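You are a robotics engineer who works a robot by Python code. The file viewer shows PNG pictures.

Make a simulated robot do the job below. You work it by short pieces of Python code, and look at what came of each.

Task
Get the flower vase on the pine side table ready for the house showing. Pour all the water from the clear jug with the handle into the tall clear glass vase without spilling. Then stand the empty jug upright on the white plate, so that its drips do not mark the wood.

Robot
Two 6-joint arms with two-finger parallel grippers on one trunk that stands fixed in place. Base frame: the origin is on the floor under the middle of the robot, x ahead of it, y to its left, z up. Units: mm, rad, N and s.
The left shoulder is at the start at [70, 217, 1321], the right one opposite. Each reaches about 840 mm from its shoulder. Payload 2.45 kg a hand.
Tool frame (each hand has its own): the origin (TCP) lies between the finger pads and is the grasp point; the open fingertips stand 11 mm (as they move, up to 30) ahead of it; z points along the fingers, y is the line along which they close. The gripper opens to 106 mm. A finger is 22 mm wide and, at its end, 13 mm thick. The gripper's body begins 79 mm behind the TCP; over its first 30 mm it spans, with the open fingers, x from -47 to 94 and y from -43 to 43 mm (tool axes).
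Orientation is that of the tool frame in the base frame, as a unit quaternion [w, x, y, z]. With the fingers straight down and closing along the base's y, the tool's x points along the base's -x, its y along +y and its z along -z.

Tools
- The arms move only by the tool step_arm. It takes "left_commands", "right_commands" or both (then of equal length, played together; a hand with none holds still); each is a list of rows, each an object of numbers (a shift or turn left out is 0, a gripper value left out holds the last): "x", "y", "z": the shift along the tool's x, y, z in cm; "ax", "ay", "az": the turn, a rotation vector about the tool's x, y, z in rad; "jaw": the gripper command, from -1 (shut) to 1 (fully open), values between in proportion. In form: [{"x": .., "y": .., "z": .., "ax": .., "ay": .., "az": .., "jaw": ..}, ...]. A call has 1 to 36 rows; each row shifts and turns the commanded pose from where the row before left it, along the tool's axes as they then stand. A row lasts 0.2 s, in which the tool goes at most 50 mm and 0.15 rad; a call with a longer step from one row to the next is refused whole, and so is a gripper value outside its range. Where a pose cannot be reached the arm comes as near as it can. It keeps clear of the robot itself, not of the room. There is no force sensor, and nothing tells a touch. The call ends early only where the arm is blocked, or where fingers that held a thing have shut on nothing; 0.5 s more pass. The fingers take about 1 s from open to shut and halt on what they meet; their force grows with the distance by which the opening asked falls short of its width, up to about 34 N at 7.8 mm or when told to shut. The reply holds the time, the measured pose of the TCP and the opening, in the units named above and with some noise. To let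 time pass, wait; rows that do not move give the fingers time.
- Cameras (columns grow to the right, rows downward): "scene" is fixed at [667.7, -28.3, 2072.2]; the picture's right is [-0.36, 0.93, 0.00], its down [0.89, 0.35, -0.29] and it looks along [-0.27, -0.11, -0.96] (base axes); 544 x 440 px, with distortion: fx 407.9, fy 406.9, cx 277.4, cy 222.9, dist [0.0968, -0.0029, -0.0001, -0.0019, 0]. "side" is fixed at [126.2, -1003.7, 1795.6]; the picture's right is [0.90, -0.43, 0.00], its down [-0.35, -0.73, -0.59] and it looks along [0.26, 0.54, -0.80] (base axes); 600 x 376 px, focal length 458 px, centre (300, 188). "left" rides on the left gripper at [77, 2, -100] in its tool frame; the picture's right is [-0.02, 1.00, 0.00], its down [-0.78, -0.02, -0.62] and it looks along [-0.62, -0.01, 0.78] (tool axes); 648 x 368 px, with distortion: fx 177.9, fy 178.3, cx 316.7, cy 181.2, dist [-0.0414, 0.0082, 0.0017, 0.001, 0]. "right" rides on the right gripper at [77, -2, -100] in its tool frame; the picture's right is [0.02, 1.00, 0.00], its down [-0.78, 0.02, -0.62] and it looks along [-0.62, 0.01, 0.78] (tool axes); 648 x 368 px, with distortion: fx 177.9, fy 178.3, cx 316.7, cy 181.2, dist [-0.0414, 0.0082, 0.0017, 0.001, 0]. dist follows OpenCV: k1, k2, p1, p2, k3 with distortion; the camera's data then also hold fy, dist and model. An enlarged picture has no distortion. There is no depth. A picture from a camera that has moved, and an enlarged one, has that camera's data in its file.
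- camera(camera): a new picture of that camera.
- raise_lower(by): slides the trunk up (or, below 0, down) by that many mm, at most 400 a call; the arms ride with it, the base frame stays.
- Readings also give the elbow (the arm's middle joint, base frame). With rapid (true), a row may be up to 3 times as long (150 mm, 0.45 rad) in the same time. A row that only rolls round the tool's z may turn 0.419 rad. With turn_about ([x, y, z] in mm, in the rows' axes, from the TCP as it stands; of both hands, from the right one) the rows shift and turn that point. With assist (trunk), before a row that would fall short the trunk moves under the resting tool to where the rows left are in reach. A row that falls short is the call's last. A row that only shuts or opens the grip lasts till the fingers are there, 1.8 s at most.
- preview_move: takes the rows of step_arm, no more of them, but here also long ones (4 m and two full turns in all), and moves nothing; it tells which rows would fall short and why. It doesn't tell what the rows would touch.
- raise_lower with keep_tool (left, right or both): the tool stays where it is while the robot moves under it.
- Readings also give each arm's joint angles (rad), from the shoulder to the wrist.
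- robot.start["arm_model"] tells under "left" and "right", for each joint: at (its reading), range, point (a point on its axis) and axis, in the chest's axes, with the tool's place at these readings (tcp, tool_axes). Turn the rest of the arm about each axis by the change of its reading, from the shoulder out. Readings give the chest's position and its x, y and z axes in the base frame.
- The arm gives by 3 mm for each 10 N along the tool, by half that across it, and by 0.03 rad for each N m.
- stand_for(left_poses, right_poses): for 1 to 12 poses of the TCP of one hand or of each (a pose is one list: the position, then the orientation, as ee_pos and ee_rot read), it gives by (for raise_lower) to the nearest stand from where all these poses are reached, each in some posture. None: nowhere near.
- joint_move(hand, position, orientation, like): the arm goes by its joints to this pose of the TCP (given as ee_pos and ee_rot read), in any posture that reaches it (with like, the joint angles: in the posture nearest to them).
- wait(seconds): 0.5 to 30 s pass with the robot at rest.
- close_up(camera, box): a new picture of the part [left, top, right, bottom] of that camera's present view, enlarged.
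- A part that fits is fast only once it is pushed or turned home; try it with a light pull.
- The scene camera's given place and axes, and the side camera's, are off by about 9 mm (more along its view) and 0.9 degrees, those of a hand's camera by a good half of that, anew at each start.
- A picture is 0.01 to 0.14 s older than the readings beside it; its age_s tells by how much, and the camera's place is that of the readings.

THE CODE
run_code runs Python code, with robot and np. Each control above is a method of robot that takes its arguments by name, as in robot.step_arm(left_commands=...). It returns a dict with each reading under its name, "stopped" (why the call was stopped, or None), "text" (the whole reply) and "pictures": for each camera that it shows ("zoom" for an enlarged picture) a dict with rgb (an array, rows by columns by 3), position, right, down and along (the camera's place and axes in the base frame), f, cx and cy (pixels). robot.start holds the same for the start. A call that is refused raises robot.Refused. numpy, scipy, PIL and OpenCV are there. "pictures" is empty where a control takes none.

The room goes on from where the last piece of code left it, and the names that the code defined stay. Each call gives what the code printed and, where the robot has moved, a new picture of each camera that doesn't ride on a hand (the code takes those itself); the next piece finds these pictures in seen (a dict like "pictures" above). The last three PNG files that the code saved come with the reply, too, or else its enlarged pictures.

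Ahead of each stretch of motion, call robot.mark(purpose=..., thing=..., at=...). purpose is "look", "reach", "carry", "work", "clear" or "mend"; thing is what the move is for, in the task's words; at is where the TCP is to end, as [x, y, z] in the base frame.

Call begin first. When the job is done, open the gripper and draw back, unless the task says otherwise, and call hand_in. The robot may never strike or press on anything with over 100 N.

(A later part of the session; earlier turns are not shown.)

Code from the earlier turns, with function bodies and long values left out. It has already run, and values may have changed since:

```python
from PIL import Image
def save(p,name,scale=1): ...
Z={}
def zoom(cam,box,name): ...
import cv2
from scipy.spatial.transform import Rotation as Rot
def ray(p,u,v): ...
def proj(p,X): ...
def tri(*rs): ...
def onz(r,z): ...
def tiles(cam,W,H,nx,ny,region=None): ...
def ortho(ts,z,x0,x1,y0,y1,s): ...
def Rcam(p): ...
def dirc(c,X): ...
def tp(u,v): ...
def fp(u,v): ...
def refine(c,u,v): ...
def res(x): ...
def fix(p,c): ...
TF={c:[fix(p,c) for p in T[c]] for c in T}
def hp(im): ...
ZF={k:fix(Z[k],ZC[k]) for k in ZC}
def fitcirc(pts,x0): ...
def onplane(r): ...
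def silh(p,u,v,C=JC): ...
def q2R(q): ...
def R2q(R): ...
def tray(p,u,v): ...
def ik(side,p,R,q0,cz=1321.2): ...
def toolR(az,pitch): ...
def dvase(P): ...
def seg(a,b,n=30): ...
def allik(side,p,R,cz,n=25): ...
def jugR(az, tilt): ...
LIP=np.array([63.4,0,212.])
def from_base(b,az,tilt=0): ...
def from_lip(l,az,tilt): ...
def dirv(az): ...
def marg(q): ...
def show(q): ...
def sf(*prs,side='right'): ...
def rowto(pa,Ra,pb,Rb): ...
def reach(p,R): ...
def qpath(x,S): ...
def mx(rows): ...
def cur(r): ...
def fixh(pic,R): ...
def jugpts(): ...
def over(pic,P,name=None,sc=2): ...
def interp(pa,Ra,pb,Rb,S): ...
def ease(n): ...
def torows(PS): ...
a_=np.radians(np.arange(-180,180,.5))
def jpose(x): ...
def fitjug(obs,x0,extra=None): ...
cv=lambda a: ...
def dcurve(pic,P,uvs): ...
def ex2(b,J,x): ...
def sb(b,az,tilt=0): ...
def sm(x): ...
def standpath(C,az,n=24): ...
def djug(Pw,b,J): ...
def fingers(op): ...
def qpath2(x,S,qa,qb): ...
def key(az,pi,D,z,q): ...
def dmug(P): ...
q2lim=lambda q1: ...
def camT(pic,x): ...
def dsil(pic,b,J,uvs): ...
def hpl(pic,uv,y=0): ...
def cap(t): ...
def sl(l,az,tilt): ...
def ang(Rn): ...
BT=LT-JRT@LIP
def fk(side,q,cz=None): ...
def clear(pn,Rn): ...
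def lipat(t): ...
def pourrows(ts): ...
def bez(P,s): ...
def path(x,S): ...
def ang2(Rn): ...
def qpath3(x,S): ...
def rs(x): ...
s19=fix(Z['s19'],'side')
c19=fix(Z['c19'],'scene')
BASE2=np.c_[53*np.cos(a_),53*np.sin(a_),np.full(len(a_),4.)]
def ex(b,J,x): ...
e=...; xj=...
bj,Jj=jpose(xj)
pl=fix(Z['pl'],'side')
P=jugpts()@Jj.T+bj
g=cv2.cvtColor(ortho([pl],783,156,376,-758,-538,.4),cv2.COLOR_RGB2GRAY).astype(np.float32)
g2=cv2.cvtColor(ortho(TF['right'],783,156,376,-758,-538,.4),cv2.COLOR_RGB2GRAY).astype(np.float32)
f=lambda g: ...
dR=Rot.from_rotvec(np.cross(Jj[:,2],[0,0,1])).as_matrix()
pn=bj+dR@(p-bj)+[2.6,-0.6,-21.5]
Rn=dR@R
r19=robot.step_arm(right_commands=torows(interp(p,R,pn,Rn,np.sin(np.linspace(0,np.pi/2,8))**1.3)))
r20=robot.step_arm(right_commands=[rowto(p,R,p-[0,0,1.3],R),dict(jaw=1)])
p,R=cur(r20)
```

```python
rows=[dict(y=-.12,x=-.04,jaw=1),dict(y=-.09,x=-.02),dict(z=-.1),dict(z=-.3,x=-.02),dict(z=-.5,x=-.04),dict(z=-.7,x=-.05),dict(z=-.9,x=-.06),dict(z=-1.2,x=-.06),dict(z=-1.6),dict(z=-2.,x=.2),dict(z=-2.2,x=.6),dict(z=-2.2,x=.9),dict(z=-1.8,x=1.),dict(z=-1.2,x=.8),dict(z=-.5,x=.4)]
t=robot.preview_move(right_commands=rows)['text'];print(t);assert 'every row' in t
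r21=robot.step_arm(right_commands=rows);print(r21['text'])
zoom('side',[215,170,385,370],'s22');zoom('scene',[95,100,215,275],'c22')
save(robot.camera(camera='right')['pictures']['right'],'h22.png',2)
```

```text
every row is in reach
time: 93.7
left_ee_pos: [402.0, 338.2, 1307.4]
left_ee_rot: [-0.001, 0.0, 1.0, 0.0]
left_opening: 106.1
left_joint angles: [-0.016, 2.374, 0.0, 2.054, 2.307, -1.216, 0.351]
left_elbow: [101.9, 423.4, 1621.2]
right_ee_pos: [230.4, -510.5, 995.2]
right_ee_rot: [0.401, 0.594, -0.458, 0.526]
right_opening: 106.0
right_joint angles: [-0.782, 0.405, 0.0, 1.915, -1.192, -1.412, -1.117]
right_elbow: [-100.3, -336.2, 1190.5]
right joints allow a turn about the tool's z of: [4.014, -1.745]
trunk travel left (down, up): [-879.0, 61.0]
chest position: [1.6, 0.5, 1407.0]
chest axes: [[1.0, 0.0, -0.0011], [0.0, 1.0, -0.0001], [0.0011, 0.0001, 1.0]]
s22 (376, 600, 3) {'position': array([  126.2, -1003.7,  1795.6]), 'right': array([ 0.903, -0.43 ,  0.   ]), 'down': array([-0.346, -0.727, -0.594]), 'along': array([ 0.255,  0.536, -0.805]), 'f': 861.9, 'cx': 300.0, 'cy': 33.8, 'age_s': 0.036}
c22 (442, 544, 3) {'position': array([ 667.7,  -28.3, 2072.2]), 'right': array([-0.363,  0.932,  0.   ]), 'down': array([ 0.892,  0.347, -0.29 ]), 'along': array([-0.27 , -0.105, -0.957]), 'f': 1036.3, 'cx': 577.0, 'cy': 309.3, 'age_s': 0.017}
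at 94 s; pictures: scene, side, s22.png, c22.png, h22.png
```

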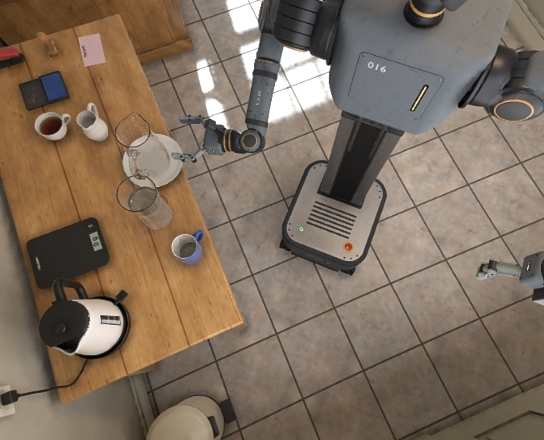

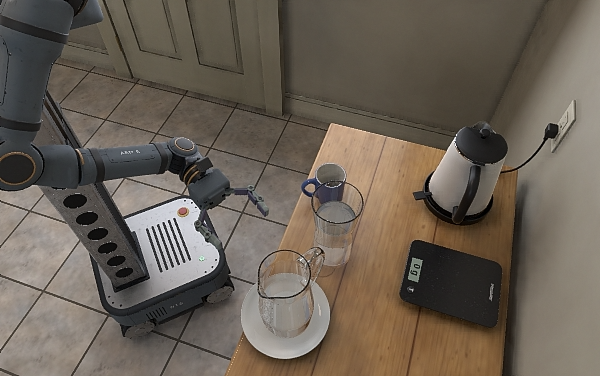

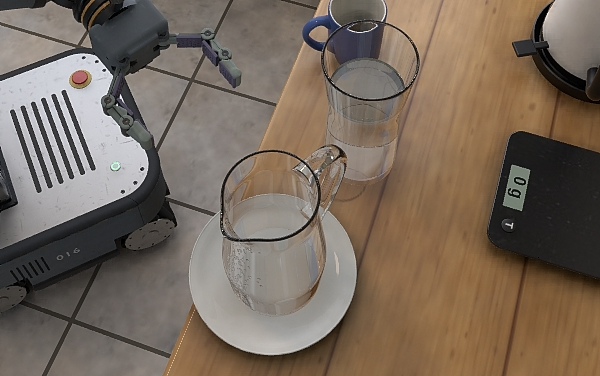

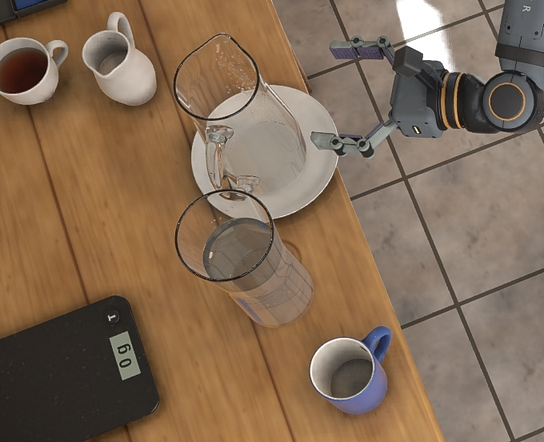

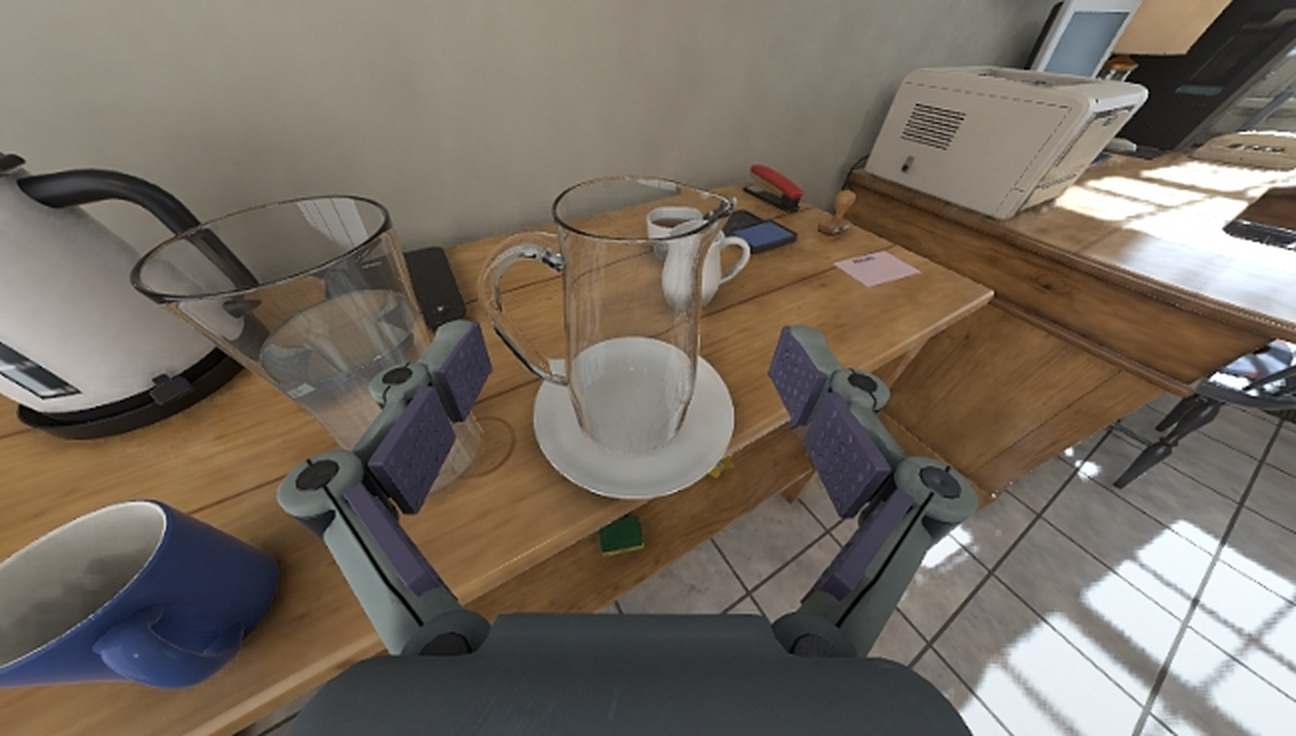

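```python
s22=fix(Z['s22'],'side');c22=fix(Z['c22'],'scene')
print('water',fitcirc([(s22,[(368,58),(332,90),(403,92),(366,122)]),(c22,[(240,219),(203,258),(281,252),(243,291)])],[437,-547,920,48]))
print('jug rim',fitcirc([(s22,[(272,151),(320,195),(275,239),(230,172)]),(c22,[(175,88),(213,120),(258,78),(243,108)])],[266,-648,995,49]))
zoom('side',[260,120,440,290],'fin')
```

```text
water (array([ 438.1, -547.2,  933.3,   44.3]), array([ 0.3, -3.1, -1.8,  0.6,  1.2,  0.7,  1.8,  0.4]))
jug rim (array([ 269.5, -646.4,  992.1,   48.7]), array([-0.2,  0.7,  0. ,  0.4, -0.7,  0.3,  0. , -0.6]))
fin (376, 600, 3) {'position': array([  126.2, -1003.7,  1795.6]), 'right': array([ 0.903, -0.43 ,  0.   ]), 'down': array([-0.346, -0.727, -0.594]), 'along': array([ 0.255,  0.536, -0.805]), 'f': 1014.0, 'cx': 189.4, 'cy': 150.4, 'age_s': 0.036}
at 94 s; pictures: fin.png
```

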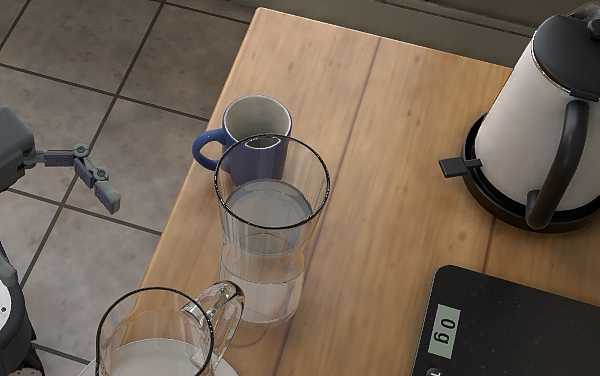

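Request:
hand_in()

```text
Handed in.
```

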